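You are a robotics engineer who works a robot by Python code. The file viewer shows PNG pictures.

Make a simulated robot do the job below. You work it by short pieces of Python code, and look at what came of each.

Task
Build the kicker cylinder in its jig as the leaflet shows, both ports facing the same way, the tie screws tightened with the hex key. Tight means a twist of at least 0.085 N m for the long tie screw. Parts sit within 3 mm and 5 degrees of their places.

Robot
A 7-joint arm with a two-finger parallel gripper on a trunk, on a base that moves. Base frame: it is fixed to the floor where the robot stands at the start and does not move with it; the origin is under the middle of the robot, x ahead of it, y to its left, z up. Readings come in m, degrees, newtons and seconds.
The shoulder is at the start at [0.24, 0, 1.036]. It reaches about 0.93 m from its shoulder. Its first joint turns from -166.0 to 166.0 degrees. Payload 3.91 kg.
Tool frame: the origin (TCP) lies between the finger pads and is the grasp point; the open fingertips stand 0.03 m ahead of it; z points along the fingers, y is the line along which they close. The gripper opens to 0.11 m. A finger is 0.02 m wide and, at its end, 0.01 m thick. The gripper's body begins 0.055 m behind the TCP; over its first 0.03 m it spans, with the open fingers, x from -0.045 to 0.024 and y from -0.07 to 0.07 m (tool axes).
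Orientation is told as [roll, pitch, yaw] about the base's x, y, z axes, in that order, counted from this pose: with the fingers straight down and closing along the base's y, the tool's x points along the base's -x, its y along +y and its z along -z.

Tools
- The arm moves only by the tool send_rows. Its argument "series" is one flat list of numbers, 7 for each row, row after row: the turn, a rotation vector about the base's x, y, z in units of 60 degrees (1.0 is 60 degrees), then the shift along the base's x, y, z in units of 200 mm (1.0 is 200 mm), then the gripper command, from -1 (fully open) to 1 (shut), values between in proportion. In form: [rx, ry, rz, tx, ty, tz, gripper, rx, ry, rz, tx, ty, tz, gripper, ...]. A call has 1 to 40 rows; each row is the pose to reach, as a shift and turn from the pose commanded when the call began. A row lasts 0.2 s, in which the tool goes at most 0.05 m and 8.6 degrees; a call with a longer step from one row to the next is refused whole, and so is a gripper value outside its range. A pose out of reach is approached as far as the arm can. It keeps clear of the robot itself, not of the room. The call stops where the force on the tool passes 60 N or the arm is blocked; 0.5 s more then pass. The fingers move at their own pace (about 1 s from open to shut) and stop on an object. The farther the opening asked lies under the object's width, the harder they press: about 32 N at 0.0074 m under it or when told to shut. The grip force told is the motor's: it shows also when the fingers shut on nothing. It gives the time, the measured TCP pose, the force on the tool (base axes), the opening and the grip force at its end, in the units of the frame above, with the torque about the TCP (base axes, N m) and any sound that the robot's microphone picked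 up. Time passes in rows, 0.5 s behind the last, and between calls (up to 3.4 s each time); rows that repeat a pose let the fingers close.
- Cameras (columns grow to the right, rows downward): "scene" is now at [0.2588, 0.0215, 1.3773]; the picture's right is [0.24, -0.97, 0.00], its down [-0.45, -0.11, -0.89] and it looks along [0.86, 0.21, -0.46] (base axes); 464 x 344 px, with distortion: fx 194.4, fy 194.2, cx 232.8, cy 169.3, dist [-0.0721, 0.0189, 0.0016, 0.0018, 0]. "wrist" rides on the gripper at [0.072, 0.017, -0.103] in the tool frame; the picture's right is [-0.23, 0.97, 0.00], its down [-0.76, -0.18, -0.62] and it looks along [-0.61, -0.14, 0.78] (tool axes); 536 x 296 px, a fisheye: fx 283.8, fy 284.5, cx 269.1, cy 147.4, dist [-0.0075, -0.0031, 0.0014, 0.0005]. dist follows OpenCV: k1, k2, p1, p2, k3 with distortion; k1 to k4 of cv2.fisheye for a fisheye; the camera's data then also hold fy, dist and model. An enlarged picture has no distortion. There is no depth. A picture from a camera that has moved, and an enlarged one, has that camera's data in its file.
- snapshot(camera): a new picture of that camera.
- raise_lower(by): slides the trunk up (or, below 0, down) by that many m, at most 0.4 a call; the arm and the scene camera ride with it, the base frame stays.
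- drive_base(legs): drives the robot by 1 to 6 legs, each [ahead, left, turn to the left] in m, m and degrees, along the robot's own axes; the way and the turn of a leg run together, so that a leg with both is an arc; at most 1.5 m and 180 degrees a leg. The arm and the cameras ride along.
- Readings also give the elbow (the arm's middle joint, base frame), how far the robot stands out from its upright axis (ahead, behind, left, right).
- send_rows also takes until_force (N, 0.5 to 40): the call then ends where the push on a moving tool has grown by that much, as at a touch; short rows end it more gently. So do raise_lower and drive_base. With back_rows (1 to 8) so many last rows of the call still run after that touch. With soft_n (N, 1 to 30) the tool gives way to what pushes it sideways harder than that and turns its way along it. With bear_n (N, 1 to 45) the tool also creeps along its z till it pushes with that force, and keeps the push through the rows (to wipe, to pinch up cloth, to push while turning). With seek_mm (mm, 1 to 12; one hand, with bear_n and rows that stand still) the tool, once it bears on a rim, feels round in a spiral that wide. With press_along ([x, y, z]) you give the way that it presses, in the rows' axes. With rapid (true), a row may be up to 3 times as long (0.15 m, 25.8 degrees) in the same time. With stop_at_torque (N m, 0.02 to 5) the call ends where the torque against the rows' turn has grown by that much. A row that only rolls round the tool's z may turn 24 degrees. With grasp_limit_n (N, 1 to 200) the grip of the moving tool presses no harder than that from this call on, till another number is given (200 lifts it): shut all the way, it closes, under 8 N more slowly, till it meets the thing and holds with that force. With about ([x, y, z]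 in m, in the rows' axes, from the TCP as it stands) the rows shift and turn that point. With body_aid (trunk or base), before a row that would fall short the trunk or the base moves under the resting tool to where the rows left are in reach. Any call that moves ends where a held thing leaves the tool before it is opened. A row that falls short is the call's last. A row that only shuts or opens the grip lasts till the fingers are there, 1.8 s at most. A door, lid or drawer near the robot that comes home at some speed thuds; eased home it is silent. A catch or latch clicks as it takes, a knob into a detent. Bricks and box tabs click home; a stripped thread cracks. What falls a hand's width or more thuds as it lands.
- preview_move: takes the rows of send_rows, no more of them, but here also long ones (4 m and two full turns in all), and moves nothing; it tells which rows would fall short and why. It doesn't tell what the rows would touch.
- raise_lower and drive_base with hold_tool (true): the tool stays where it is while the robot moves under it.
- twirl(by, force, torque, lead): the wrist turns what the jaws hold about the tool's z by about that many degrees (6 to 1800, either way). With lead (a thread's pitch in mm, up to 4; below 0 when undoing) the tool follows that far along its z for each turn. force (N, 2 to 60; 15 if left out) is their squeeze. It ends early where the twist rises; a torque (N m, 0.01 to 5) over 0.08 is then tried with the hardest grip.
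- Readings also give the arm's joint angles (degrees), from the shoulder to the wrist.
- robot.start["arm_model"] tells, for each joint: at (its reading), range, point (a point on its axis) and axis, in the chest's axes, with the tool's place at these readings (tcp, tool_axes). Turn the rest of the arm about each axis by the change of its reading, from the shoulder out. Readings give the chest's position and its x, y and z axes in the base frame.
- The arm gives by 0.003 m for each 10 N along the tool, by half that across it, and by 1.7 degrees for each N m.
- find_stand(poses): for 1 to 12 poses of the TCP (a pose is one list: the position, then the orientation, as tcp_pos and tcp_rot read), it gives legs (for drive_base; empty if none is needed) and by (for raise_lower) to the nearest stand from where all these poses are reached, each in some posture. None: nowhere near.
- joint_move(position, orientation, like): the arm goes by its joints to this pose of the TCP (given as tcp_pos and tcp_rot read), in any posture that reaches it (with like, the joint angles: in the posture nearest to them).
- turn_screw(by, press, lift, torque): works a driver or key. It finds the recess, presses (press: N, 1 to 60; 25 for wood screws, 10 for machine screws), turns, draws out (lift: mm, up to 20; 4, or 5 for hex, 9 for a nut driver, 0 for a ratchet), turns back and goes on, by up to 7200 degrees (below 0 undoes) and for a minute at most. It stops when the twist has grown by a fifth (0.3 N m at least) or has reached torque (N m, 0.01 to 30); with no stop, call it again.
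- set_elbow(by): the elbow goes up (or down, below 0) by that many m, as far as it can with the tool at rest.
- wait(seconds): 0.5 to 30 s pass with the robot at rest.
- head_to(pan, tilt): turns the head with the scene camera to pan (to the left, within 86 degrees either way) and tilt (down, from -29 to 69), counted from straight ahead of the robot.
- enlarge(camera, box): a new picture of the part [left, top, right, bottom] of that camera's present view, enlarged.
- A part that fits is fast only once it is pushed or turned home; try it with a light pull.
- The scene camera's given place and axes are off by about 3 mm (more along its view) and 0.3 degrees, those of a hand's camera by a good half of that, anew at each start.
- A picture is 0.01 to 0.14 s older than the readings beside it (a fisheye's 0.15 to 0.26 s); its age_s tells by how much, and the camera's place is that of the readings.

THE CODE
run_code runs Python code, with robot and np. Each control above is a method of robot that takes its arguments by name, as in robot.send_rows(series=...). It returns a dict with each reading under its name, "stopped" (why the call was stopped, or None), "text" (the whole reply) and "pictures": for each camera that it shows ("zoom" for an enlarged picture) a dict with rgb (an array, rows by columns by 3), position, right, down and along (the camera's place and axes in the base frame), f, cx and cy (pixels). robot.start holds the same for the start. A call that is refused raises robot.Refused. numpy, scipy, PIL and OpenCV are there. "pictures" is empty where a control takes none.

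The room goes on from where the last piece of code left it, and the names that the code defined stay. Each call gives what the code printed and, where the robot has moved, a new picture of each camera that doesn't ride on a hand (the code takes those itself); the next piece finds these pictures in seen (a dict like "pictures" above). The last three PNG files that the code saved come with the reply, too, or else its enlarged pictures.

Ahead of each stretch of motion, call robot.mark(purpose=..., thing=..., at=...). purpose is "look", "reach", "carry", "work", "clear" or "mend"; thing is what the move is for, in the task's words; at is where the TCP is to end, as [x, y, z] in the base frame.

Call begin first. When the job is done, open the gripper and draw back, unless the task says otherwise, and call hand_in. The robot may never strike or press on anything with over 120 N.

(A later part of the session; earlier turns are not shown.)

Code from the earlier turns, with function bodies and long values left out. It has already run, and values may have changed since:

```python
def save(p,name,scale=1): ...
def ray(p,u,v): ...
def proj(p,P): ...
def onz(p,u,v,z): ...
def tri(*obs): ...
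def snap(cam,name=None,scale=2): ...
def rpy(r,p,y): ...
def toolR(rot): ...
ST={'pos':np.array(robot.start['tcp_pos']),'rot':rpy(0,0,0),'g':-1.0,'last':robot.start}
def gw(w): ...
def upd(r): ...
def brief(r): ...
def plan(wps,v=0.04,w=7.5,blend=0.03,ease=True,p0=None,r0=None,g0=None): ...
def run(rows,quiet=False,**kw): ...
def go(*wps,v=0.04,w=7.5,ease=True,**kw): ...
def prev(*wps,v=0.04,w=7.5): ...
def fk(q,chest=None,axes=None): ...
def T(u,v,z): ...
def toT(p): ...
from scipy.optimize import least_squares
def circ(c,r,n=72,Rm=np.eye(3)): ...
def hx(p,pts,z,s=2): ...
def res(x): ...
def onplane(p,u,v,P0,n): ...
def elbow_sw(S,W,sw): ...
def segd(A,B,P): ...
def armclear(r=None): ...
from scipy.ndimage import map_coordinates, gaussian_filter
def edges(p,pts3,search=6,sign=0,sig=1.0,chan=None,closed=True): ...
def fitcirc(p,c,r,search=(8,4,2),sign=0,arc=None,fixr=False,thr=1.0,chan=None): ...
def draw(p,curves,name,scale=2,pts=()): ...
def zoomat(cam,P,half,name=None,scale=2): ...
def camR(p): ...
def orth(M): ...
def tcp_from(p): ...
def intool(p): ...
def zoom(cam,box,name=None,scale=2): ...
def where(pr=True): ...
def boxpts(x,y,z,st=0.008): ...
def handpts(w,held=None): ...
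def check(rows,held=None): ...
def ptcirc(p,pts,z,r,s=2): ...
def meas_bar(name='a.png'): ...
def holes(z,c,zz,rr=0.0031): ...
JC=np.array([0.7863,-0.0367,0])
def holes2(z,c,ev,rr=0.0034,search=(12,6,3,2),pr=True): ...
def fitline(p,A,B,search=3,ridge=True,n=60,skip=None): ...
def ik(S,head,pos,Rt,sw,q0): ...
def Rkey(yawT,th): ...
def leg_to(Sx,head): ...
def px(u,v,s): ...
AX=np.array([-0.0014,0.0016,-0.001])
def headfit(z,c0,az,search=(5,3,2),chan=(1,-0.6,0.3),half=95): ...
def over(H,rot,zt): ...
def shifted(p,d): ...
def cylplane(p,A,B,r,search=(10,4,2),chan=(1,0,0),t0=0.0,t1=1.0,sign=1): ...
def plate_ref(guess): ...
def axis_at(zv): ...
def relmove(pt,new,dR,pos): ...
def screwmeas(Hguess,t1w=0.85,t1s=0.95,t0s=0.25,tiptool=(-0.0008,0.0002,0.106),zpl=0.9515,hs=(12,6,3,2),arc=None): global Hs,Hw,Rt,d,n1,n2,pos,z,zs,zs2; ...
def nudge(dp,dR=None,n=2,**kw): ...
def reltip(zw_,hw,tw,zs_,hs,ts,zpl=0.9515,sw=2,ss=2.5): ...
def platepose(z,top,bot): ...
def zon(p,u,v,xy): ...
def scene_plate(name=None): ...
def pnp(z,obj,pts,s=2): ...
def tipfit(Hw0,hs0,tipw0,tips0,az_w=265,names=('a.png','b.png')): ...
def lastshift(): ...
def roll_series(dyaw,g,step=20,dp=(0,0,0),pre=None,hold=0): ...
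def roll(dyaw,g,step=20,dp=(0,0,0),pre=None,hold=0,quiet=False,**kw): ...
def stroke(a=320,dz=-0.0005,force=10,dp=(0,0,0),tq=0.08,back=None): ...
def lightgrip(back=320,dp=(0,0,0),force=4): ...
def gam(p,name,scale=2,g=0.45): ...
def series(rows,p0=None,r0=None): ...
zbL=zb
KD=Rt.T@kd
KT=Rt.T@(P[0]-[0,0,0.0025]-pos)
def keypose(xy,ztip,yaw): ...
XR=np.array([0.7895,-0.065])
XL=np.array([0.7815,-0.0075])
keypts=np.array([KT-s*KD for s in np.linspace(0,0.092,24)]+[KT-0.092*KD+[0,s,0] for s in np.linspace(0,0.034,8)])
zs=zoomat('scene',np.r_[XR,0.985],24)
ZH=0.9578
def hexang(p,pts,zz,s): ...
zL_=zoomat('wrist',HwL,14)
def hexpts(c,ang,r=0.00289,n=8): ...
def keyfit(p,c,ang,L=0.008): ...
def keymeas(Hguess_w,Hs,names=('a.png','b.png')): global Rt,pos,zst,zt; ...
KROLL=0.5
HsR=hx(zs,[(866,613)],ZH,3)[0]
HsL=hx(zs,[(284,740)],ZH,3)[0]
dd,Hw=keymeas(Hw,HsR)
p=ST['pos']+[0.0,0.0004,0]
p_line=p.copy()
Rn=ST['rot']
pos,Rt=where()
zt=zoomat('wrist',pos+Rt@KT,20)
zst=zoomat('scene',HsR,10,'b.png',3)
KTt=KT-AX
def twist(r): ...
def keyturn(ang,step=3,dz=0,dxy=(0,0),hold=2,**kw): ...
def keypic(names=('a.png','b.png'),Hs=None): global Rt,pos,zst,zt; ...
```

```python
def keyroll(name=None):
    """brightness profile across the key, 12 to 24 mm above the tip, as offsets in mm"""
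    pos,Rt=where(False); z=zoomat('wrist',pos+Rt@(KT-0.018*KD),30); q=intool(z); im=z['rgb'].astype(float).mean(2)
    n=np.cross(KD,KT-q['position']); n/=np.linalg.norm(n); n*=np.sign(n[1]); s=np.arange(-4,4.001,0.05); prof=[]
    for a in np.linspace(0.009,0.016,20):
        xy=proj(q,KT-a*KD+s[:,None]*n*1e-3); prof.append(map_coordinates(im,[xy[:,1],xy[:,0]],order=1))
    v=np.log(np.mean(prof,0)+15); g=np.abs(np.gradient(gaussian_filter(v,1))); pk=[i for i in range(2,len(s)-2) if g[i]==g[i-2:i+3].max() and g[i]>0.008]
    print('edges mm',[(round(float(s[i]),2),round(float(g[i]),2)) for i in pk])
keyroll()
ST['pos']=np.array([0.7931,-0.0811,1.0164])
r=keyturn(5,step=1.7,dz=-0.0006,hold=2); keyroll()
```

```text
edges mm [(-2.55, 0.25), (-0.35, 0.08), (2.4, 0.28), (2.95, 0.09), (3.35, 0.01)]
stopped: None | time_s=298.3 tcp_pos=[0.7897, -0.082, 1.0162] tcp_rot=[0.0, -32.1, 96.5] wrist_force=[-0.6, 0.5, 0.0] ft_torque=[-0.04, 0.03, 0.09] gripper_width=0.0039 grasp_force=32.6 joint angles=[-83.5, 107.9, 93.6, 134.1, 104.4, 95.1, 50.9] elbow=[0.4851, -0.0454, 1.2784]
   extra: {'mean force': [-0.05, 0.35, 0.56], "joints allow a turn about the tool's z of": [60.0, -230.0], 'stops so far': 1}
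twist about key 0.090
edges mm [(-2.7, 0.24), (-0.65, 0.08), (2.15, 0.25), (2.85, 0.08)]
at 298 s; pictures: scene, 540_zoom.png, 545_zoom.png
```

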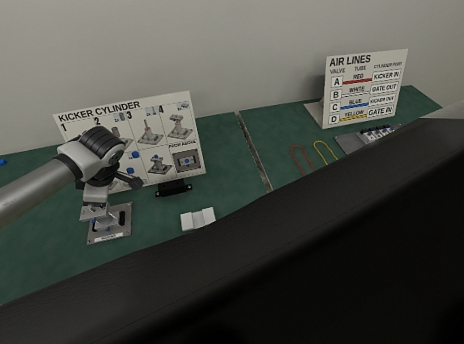

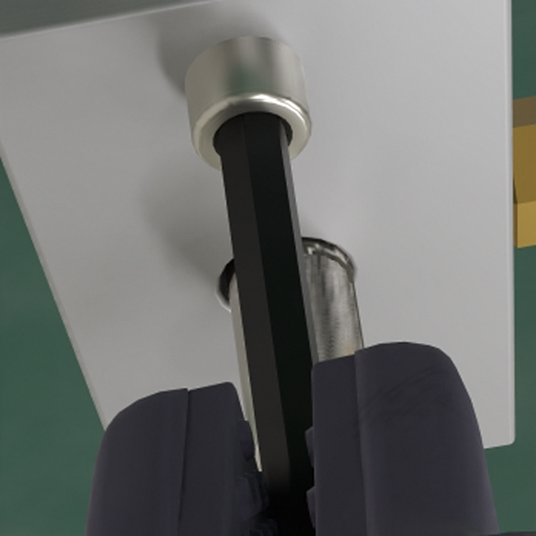

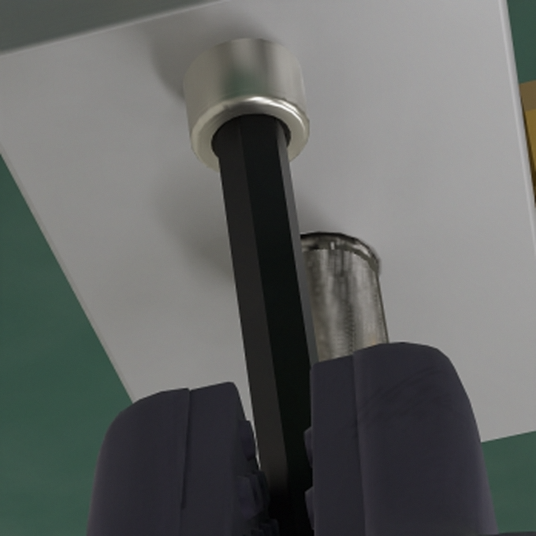

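```python
r=keyturn(5,step=1.7,hold=2,stop_at_torque=0.12); keyroll(); keypic()
```

```text
stopped: None | time_s=299.4 tcp_pos=[0.7891, -0.0812, 1.0163] tcp_rot=[-0.1, -31.9, 91.8] wrist_force=[0.1, 0.7, 0.6] ft_torque=[0.0, 0.0, 0.09] gripper_width=0.0043 grasp_force=31.9 joint angles=[-85.4, 108.1, 93.2, 135.7, 106.2, 92.8, 55.3] elbow=[0.4727, -0.0432, 1.2789]
   extra: {'mean force': [0.6, 0.53, 0.09], "joints allow a turn about the tool's z of": [50.0, -230.0], 'stops so far': 1}
twist about key 0.100
edges mm [(-2.65, 0.23), (-0.8, 0.09), (2.05, 0.21), (3.0, 0.1)]
true tcp [ 0.7891 -0.0816  1.017 ] table [ 0.7694 -0.1933  1.017 ] rot [ -0.0748 -32.0469  91.7452] | cmd [ 0.7903 -0.0814  1.0158] [  0.  -31.9  91.8]
at 299 s; pictures: scene, a.png, b.png
```

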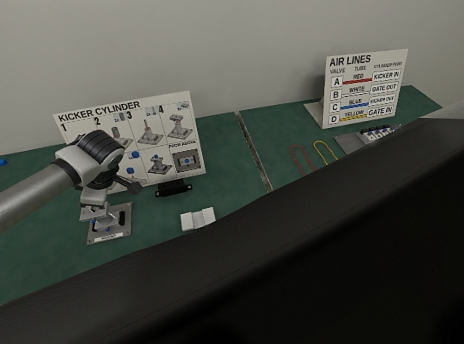

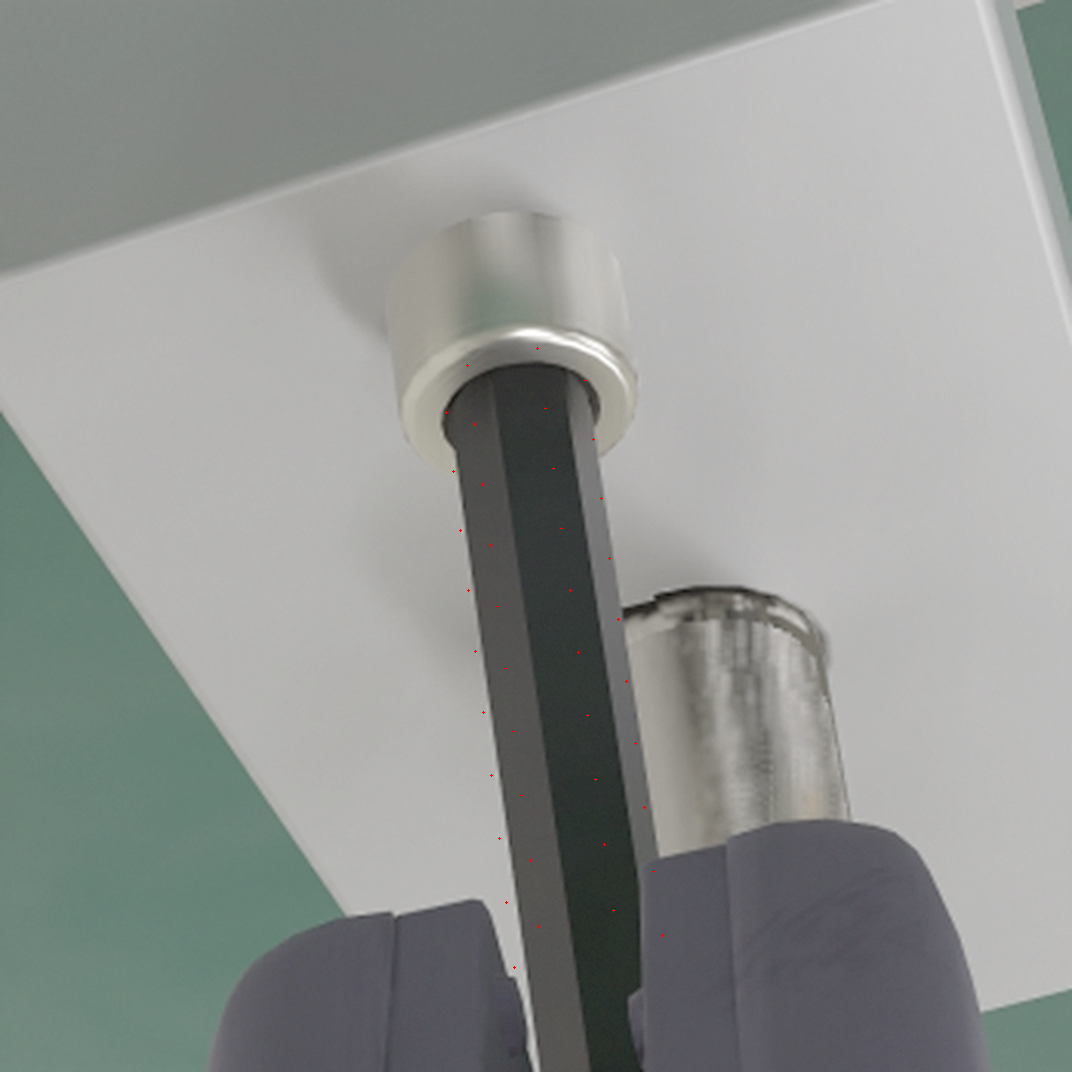

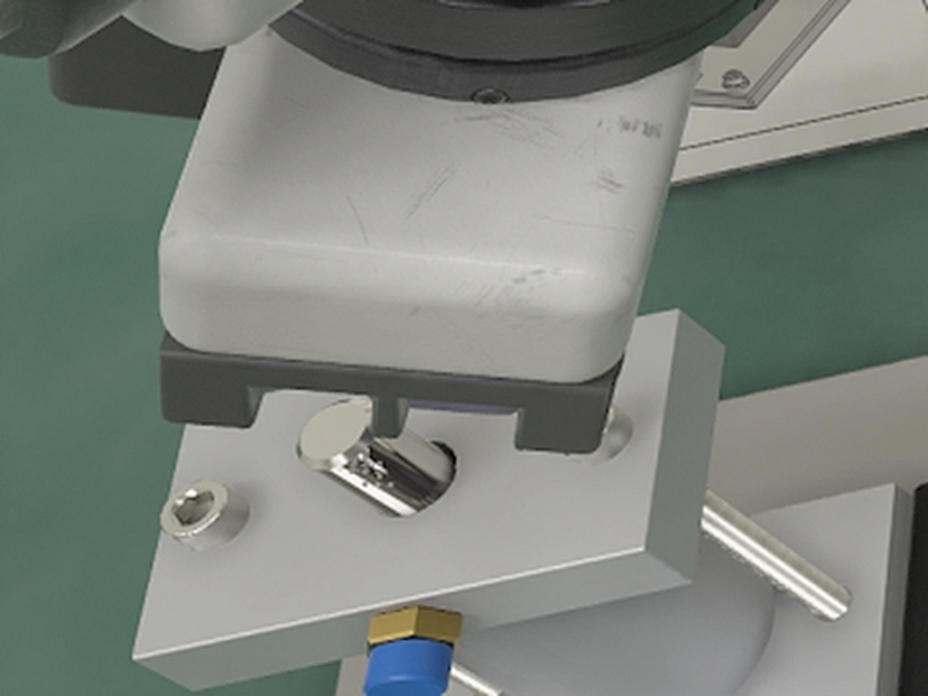

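```python
for k in range(3):
    r=keyturn(5,step=1.7,hold=2,stop_at_torque=0.10); keyroll()
    if r['stopped'] or twist(r)>0.16: break
keypic()
```

```text
stopped: None | time_s=300.5 tcp_pos=[0.789, -0.0821, 1.0174] tcp_rot=[0.1, -31.9, 86.8] wrist_force=[-0.7, -0.2, 0.3] ft_torque=[0.0, 0.04, 0.1] gripper_width=0.0044 grasp_force=32.3 joint angles=[-87.3, 108.1, 92.8, 137.1, 107.6, 90.4, 59.8] elbow=[0.462, -0.0471, 1.2785]
   extra: {'mean force': [-0.38, 0.12, -0.15], "joints allow a turn about the tool's z of": [40.0, -240.0], 'stops so far': 1}
twist about key 0.094
edges mm [(-2.7, 0.23), (-1.0, 0.12), (1.9, 0.19), (3.0, 0.13)]
stopped: None | time_s=302.4 tcp_pos=[0.7862, -0.0806, 1.0171] tcp_rot=[0.1, -31.9, 81.4] wrist_force=[-2.4, -0.2, -0.2] ft_torque=[0.0, 0.23, 0.16] gripper_width=0.0044 grasp_force=32.0 joint angles=[-89.5, 108.2, 92.5, 138.6, 109.2, 87.6, 64.9] elbow=[0.4469, -0.0506, 1.2779]
   extra: {'mean force': [-2.11, 0.04, 0.06], "joints allow a turn about the tool's z of": [30.0, -250.0], 'stops so far': 1}
twist about key 0.126
edges mm [(-2.9, 0.21), (-1.3, 0.12), (1.6, 0.17), (2.85, 0.16)]
stopped: stopped in row 4: the torque grew by the amount asked; the commanded pose is now the measured one | time_s=303.8 tcp_pos=[0.786, -0.082, 1.0174] tcp_rot=[0.1, -32.1, 76.7] wrist_force=[-2.1, -0.2, 0.3] ft_torque=[0.03, 0.16, 0.1] gripper_width=0.0044 grasp_force=31.8 joint angles=[-91.5, 108.2, 92.3, 139.8, 110.7, 85.1, 69.3] elbow=[0.4372, -0.0498, 1.2807]
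   extra: {"joints allow a turn about the tool's z of": [30.0, -250.0], 'stops so far': 1, 'stopped in row 4': 'the torque grew by the amount asked; the commanded pose is now the measured one'}
twist about key 0.067
edges mm [(-2.9, 0.22), (-1.35, 0.13), (1.55, 0.16), (2.85, 0.17)]
true tcp [ 0.7848 -0.0817  1.0166] table [ 0.7651 -0.1928  1.0166] rot [  0.2244 -32.1674  76.7683] | cmd [ 0.786  -0.082   1.0174] [  0.1 -32.1  76.7]
at 304 s; pictures: scene, a.png, b.png
```

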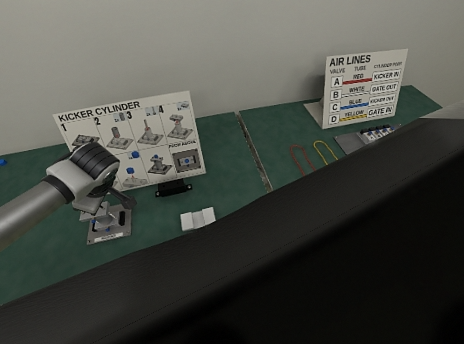

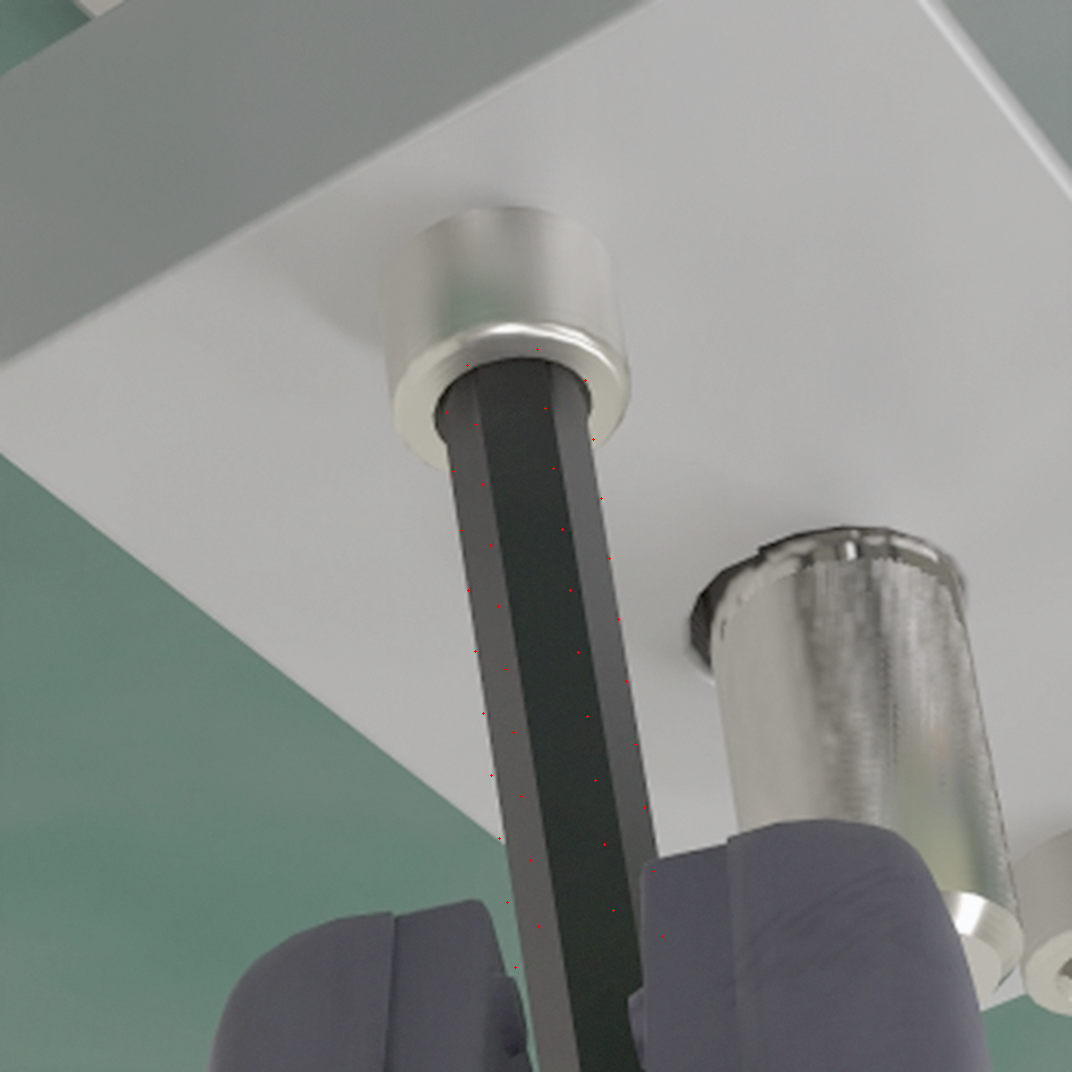

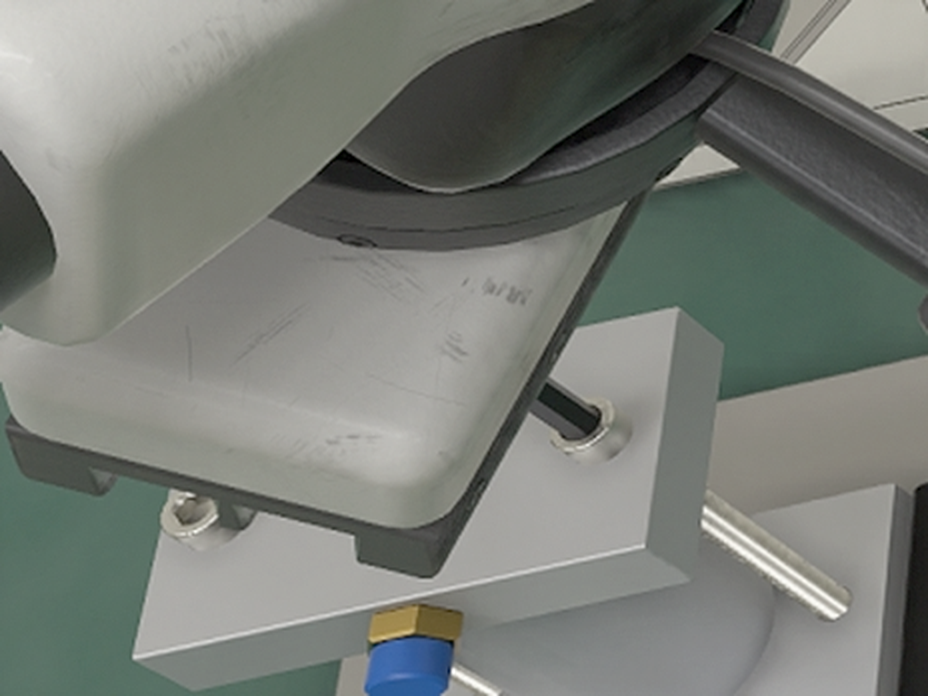

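```python
ST['pos']=np.array([0.7858,-0.0815,1.0166])
tip=ST['pos']+toolR(ST['rot'])@KTt
def kp(tip,R_): return tip-toolR(R_)@KTt
R1=rpy(0,0,3)*ST['rot']
rows=[(kp(tip+[-0.0003,0,0],R1),R1,1.0),(kp(tip+[-0.0003,0,0.002],R1),R1,1.0),(kp(tip+[-0.0003,0,0.006],R1),R1,1.0),(kp(tip+[-0.0003,0,0.012],R1),R1,1.0)]
robot.mark(purpose='carry',thing='hex key',at=list(keypose(XL,0.966,150)[0]))
r=run(rows); keyroll(); pos,Rt=where()
z=zoomat('wrist',pos+Rt@KT,36); gam(z,'a.png',2,0.8)
```

```text
stopped: None | time_s=304.9 tcp_pos=[0.7871, -0.0802, 1.0303] tcp_rot=[-0.3, -32.2, 79.8] wrist_force=[-1.3, 0.4, -0.5] ft_torque=[0.02, -0.01, 0.02] gripper_width=0.0044 grasp_force=31.8 joint angles=[-91.2, 109.0, 90.3, 139.1, 108.1, 86.7, 67.4] elbow=[0.4443, -0.0534, 1.2847]
   extra: {"joints allow a turn about the tool's z of": [30.0, -250.0], 'stops so far': 1}
edges mm [(-2.9, 0.22), (-1.3, 0.13), (1.6, 0.14), (2.8, 0.21)]
true tcp [ 0.7859 -0.0808  1.0281] table [ 0.7663 -0.192   1.0281] rot [ -0.2694 -32.2656  79.8323] | cmd [ 0.7863 -0.0817  1.0286] [  0.1 -32.1  79.7]
at 305 s; pictures: scene, a.png
```

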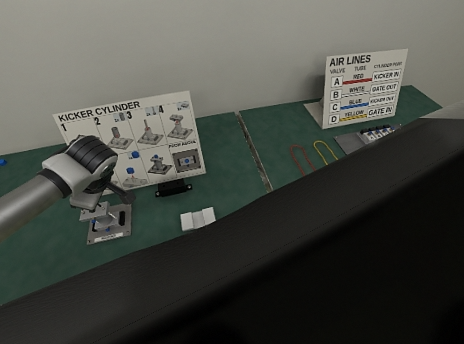

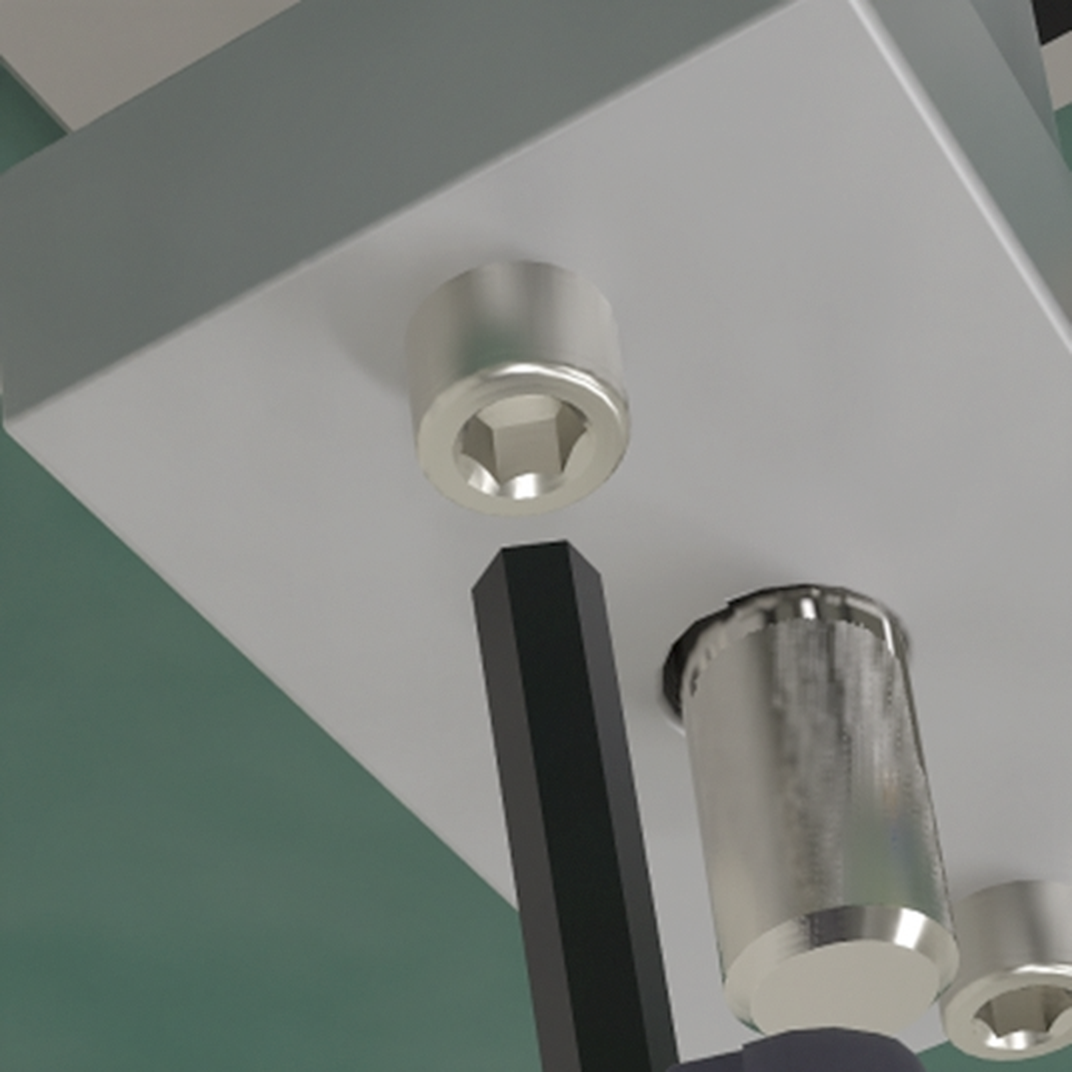

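```python
tipz=(pos+Rt@KT)[2]
ka=hexang(z,[(472,590),(502,548),(567,540),(601,574)],tipz,2); print('key',ka,'roll',(ka[0]-np.degrees(np.arctan2(Rt[1,1],Rt[0,1])))%60)
print('socket R now',hexang(z,[(463,452),(498,486),(562,476),(590,433)],ZH,2),'(was 53.5)')
print('tip in tool',Rt.T@(hx(z,[(536.5,582)],tipz)[0]-pos),KT)
zR_=zoomat('wrist',hx(z,[(525,447)],ZH)[0],14); gam(zR_,'a.png',2.5,1.1)
zL_=zoomat('wrist',hx(z,[(1024,1015)],ZH)[0],14); gam(zL_,'b.png',2.5,1.1)
```

```text
key (np.float64(40.2), array([2.93, 2.89, 2.87])) roll 50.51153288835519
socket R now (np.float64(42.0), array([2.91, 3.02, 2.96])) (was 53.5)
tip in tool [0.0174 0.0012 0.0613] [0.0181 0.0015 0.0608]
at 305 s; pictures: a.png, b.png
```

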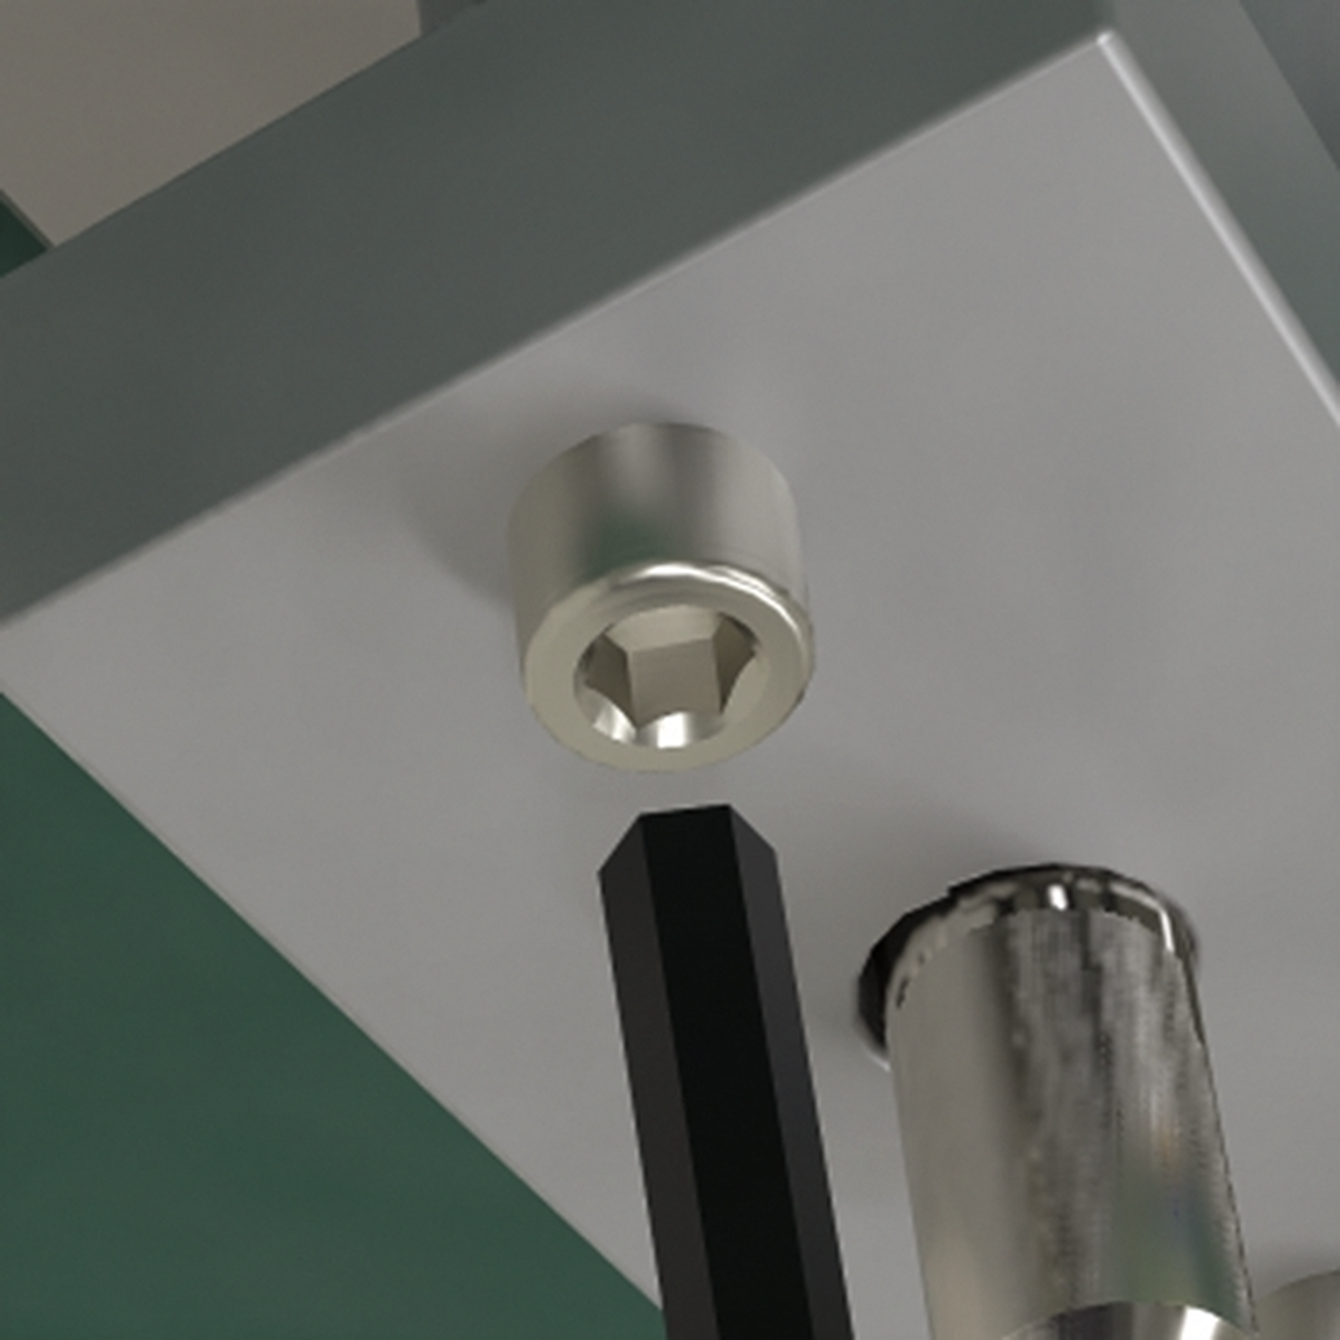

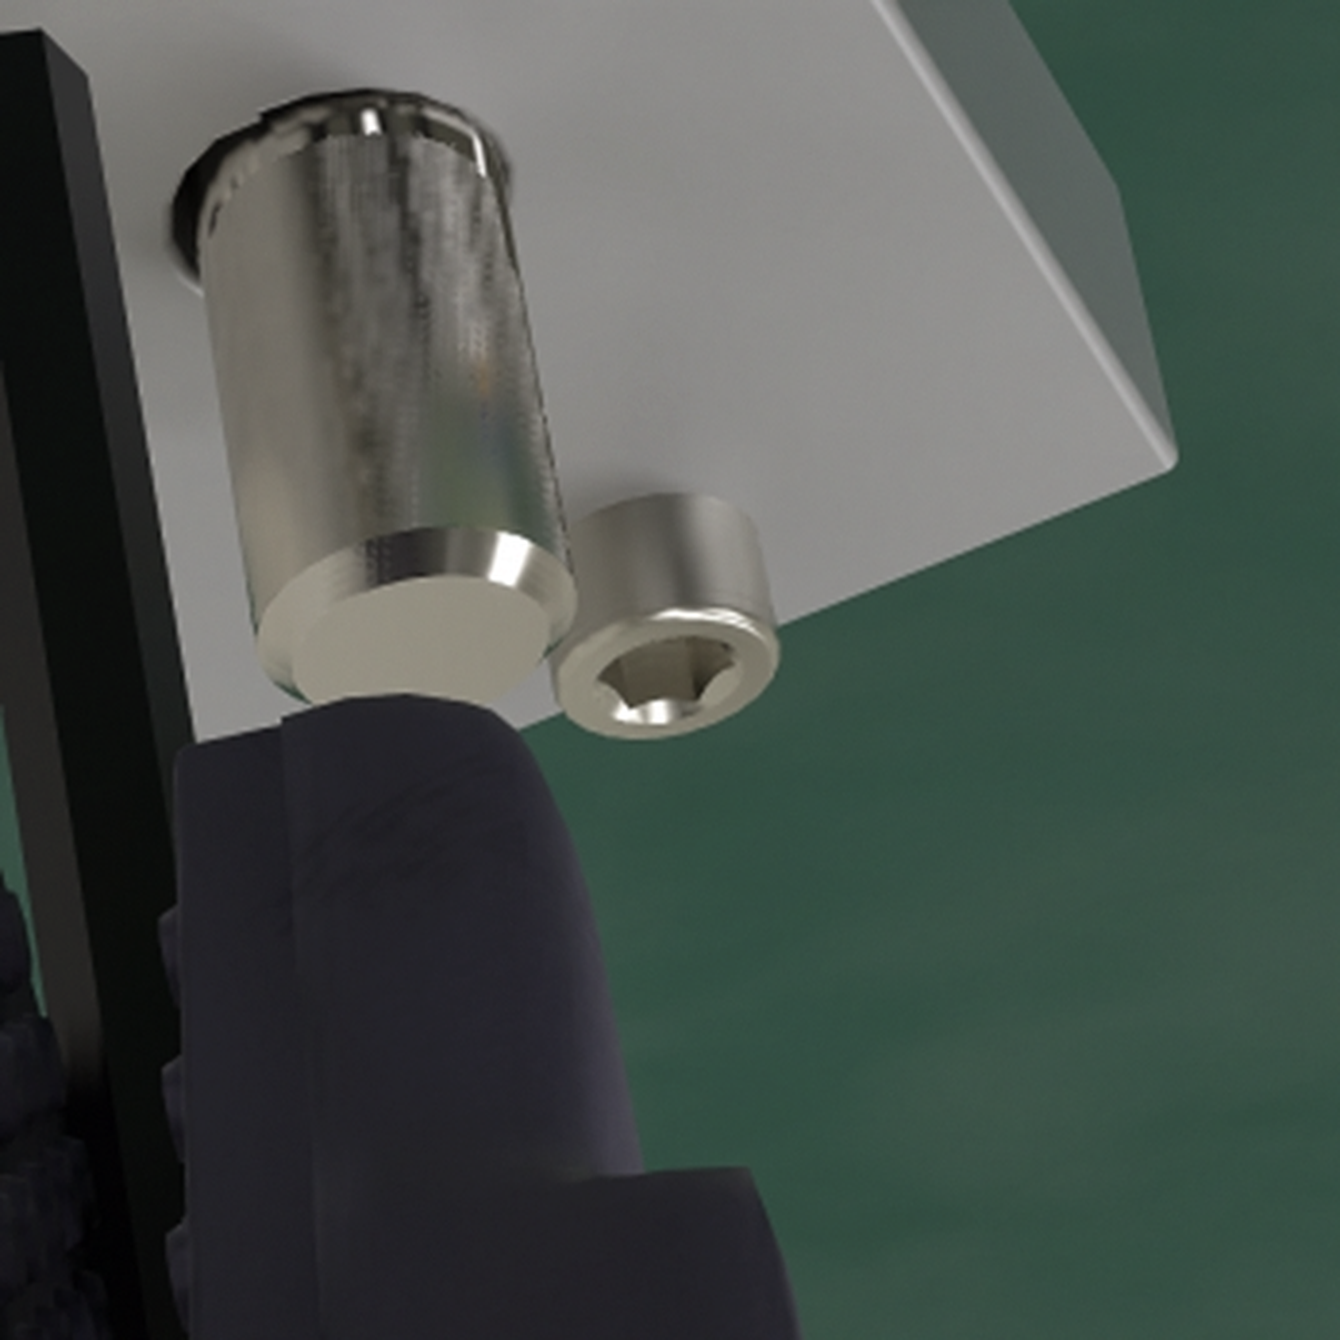

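```python
KROLL=50.5
print(hexang(zL_,[(600,682),(630,708),(698,698),(737,662)],ZH,2.5))
pos,Rt=where()
zL2=zoomat('wrist',np.r_[XL,ZH],16); gam(zL2,'a.png',2,0.7)
zs2=zoomat('scene',np.r_[HsL[:2],ZH],10); gam(zs2,'b.png',2,0.7)
p=snap('wrist'); save(p,'c.png',2) if True else None
print(HsL,HsR,XL,XR)
```

```text
(np.float64(41.7), array([2.8 , 3.02, 2.93]))
true tcp [ 0.7859 -0.0808  1.0281] table [ 0.7663 -0.192   1.0281] rot [ -0.2694 -32.2656  79.8323] | cmd [ 0.7863 -0.0817  1.0286] [  0.1 -32.1  79.7]
[ 0.7829 -0.008   0.9578] [ 0.7907 -0.0654  0.9578] [ 0.7815 -0.0075] [ 0.7895 -0.065 ]
at 305 s; pictures: a.png, b.png, c.png
```

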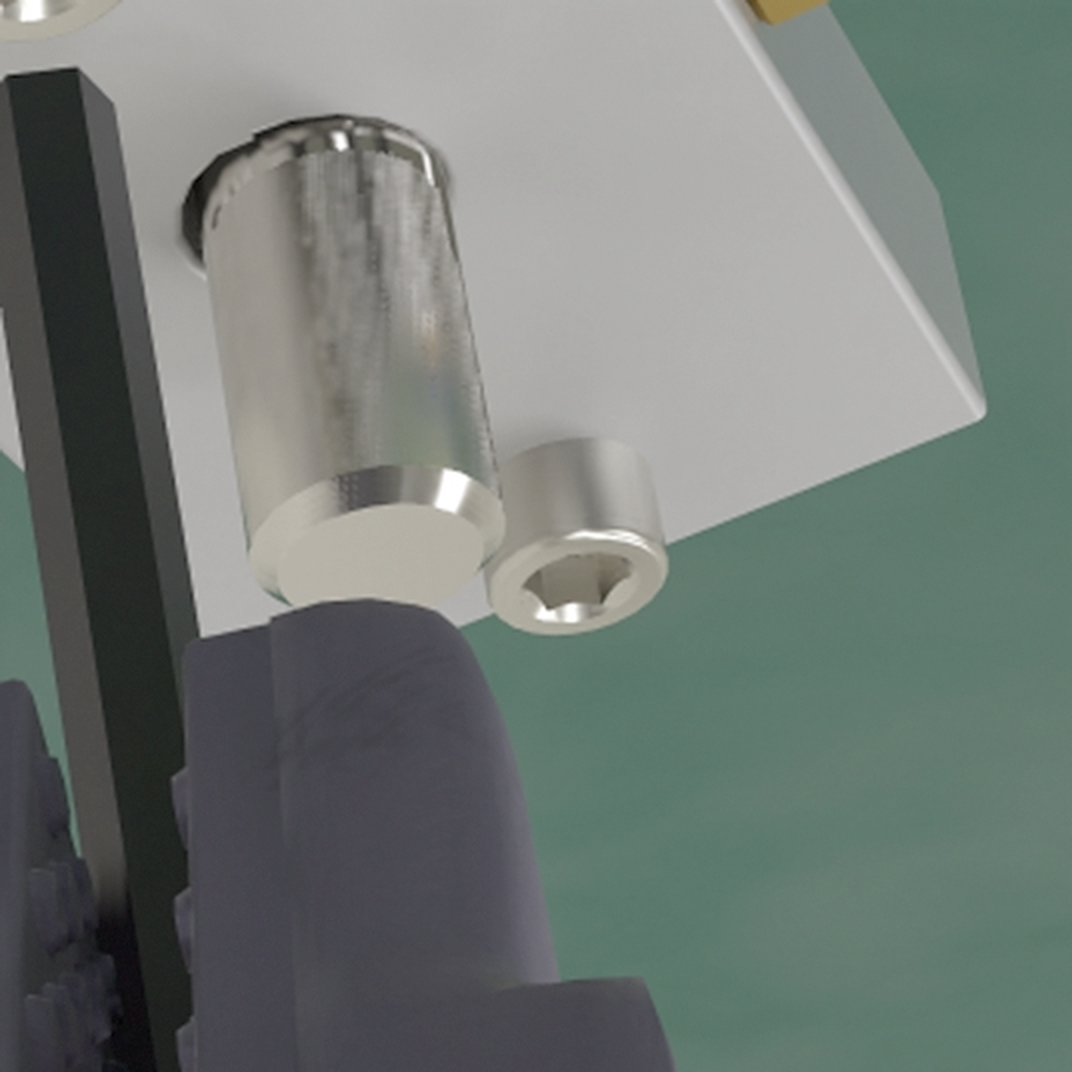

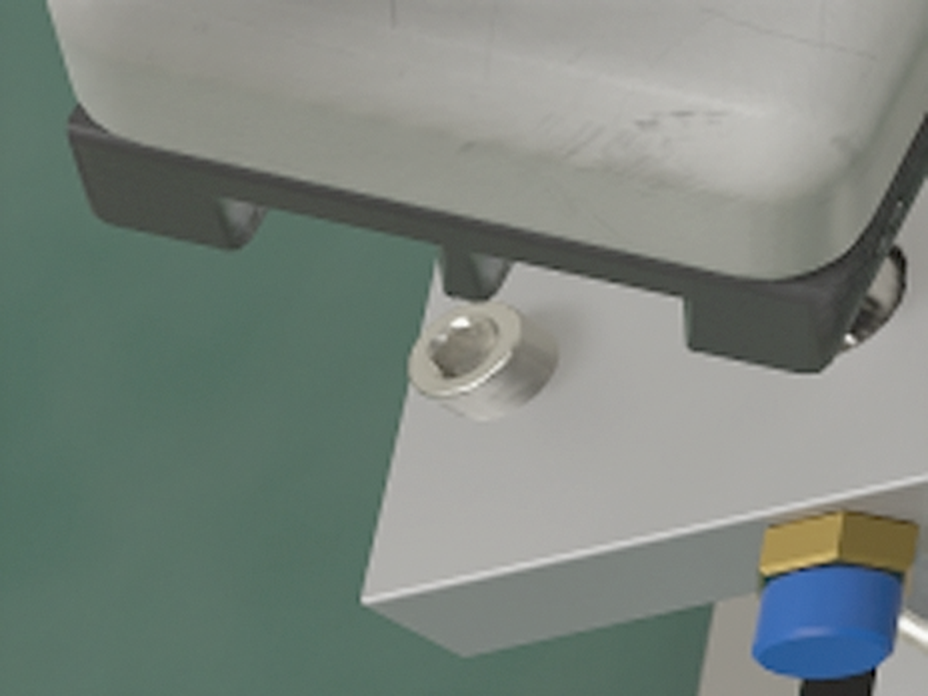

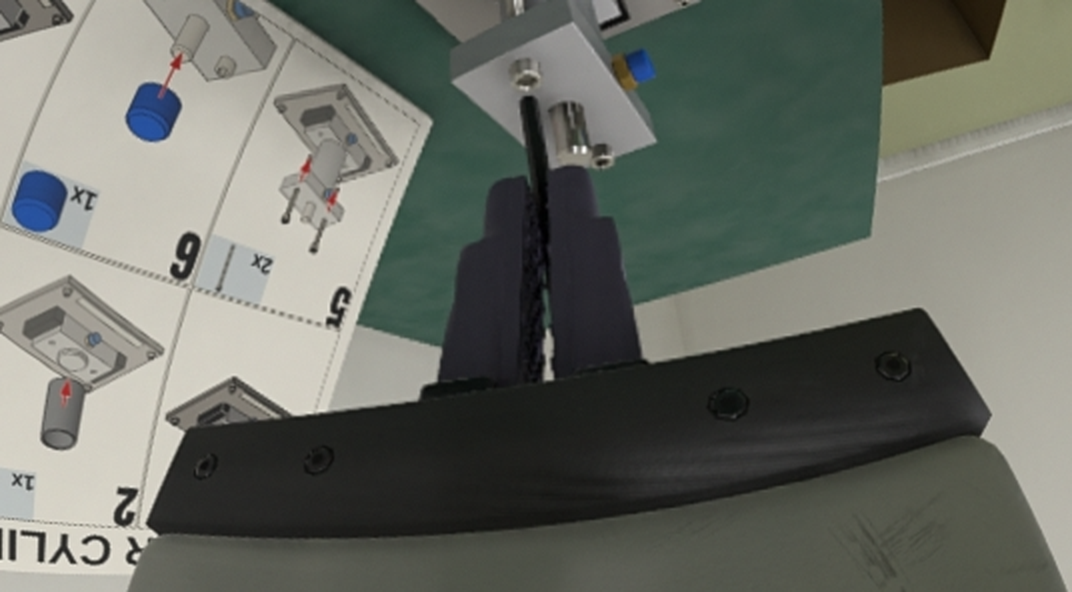

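```python
print(hexang(zL2,[(521,595),(548,563),(607,552),(634,574)],ZH,2))
tip0=ST['pos']+toolR(ST['rot'])@KTt; print(tip0)
XRa=np.array(XR); XLa=np.array(XL)
w1=keypose(XRa+0.12*(XLa-XRa),0.986,92); w2=keypose(XRa+0.82*(XLa-XRa),0.986,130); w3=keypose(XLa,0.966,142)
rows=plan([(w1[0],w1[1],1.0),(w2[0],w2[1],1.0),(w3[0],w3[1],1.0,0.012)],v=0.02,w=7)
check(rows,keypts)
for p,r_,g in rows: 
    t=p+toolR(r_)@KTt; print(t, 'd rod %.1f'%(1000*np.linalg.norm(t[:2]-JC[:2])))
print(robot.preview_move(series=series(rows))['text'])
```

```text
(np.float64(45.9), array([3.12, 3.21, 3.  ]))
[ 0.7893 -0.0656  0.9659]
12 rows; clearances {'leaflet': 0.112, 'assy': 0.015, 'block': 0.165}
[ 0.7892 -0.0645  0.9687] d rod 27.9
[ 0.7889 -0.0617  0.9758] d rod 25.1
[ 0.7883 -0.0568  0.983 ] d rod 20.1
[ 0.7874 -0.0504  0.986 ] d rod 13.8
[ 0.7863 -0.0433  0.986 ] d rod 6.6
[ 0.7853 -0.0363  0.986 ] d rod 1.1
[ 0.7844 -0.0295  0.986 ] d rod 7.4
[ 0.7835 -0.023   0.9857] d rod 14.0
[ 0.7828 -0.0171  0.9821] d rod 19.9
[ 0.7821 -0.012   0.9748] d rod 25.0
[ 0.7817 -0.0088  0.9685] d rod 28.3
[ 0.7815 -0.0075  0.966 ] d rod 29.6
every row is in reach
at 305 s; pictures: scene
```

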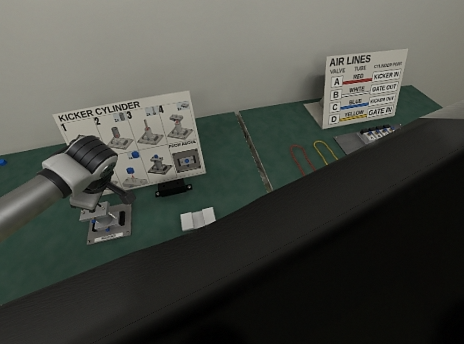

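```python
w3=keypose(XLa,0.966,143)
rows=plan([(w1[0],w1[1],1.0),(w2[0],w2[1],1.0),(w3[0],w3[1],1.0,0.012)],v=0.02,w=7)
robot.mark(purpose='carry',thing='hex key',at=[float(x) for x in w3[0]])
r=run(rows)
d,Hw=keymeas(np.array([0.7799,-0.009]),HsL); print(Hw)
```

```text
stopped: None | time_s=307.8 tcp_pos=[0.7949, -0.0178, 1.0291] tcp_rot=[-0.1, -32.0, 143.2] wrist_force=[0.0, 0.4, -0.2] ft_torque=[-0.01, 0.01, 0.0] gripper_width=0.0044 grasp_force=31.8 joint angles=[-76.0, 108.0, 97.9, 109.6, 88.6, 106.1, 24.8] elbow=[0.527, -0.0405, 1.2742]
   extra: {"joints allow a turn about the tool's z of": [140.0, -190.0], 'stops so far': 1}
true tcp [ 0.7956 -0.0182  1.0288] table [ 0.7848 -0.1315  1.0288] rot [ -0.1294 -32.1041 143.2894] | cmd [ 0.7943 -0.0173  1.0288] [ -0.     -31.8952 143.    ]
stereo tip-socket mm [-0.0879  0.1004  8.637 ] res 0.66 | wrist only [ 0.6333 -0.0437  9.8576] tip in tool [0.0176 0.0015 0.0626]
[ 0.7801 -0.0084  0.9578]
at 308 s; pictures: scene, a.png, b.png
```

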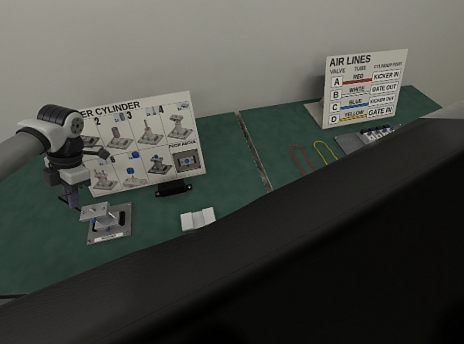

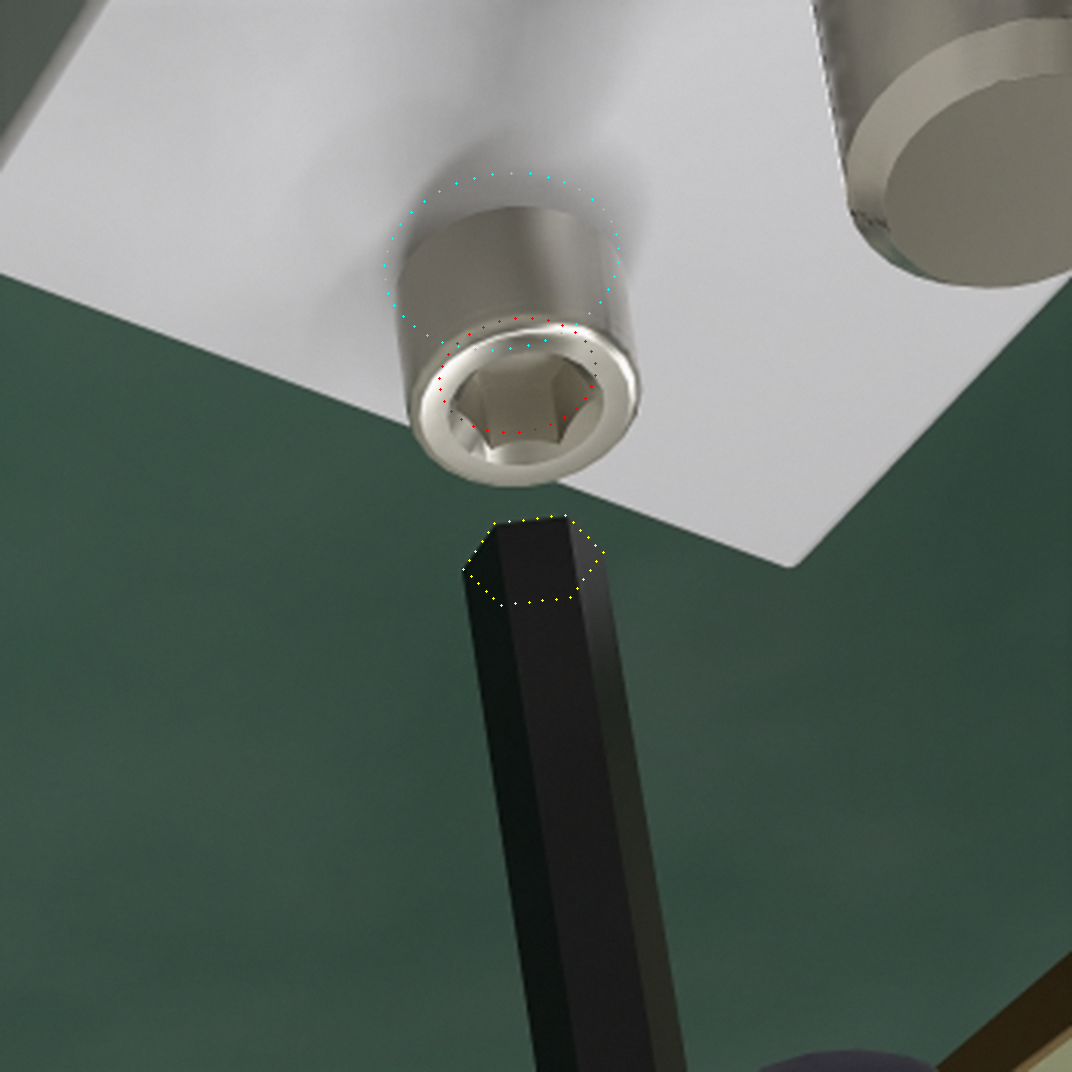

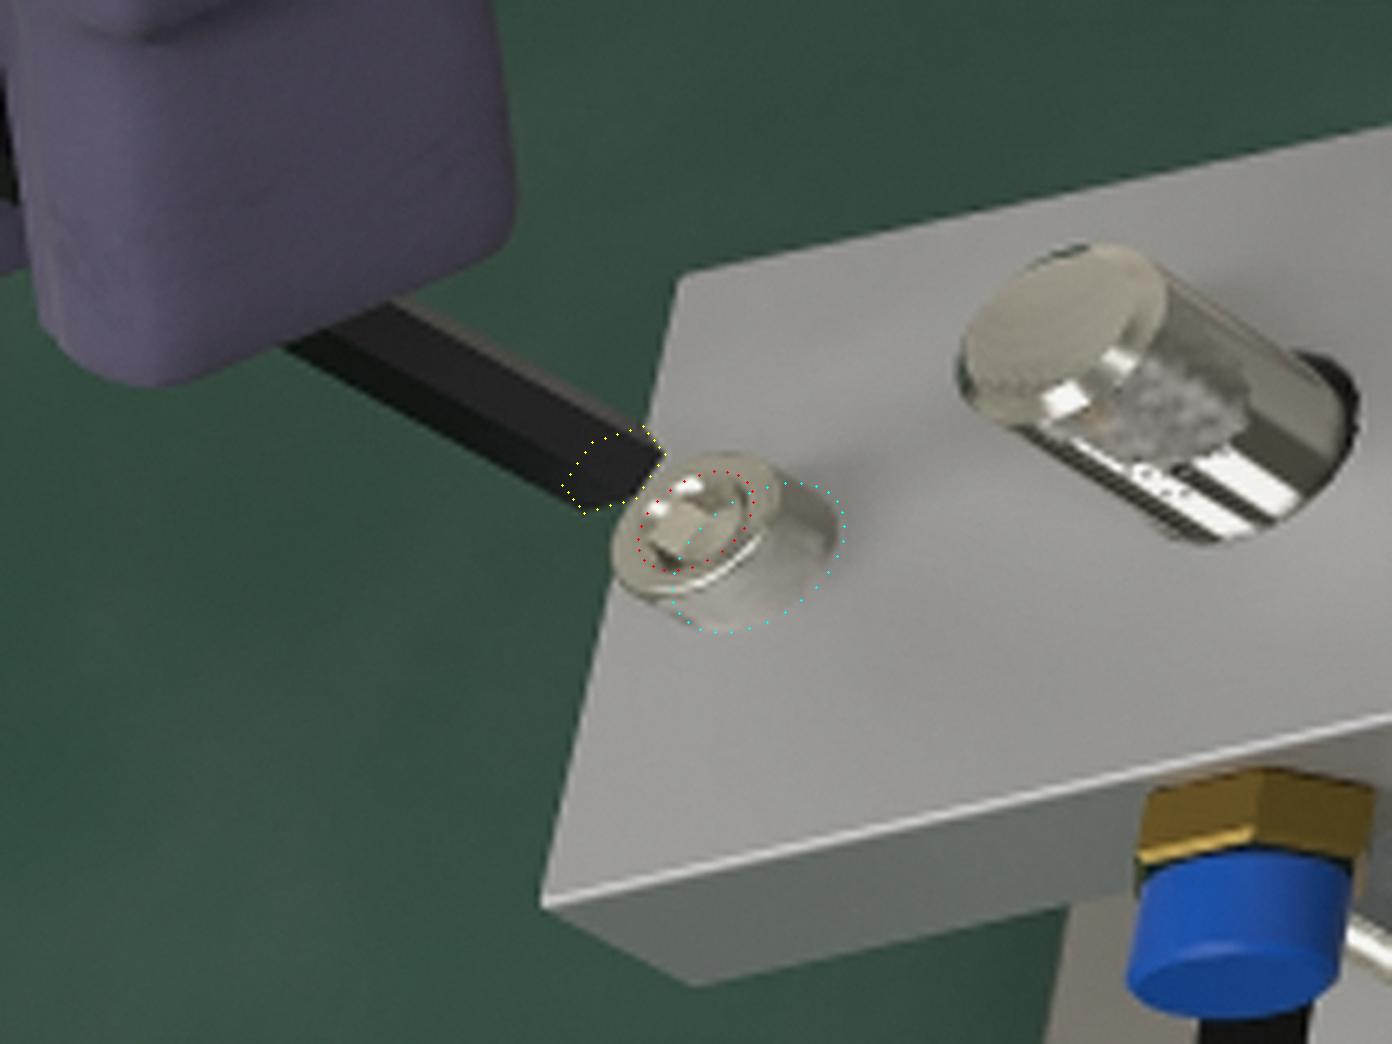

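```python
g0=hx(zt,[(525,403)],ZH,2)[0]; print(g0, g0-pos)
print(hexang(zt,[(450,410),(492,449),(559,443),(598,389)],ZH,2))
off=g0-pos
def keymeas2(off,Hs):
    global pos
    pos,_=where(False)
    return keymeas(pos+off,Hs)
d,Hw=keymeas2(off,HsL); print(Hw)
```

```text
[ 0.7788 -0.0074  0.9578] [-0.0167  0.0108 -0.071 ]
(np.float64(43.2), array([3.1 , 2.89, 3.45]))
true tcp [ 0.7956 -0.0182  1.0288] table [ 0.7848 -0.1315  1.0288] rot [ -0.1294 -32.1041 143.2894] | cmd [ 0.7943 -0.0173  1.0288] [ -0.     -31.8952 143.    ]
stereo tip-socket mm [ 1.0547 -0.4632  8.4658] res 0.36 | wrist only [ 2.0919 -1.148   9.8576] tip in tool [0.0172 0.0012 0.0631]
[ 0.7787 -0.0073  0.9578]
at 308 s; pictures: a.png, b.png
```

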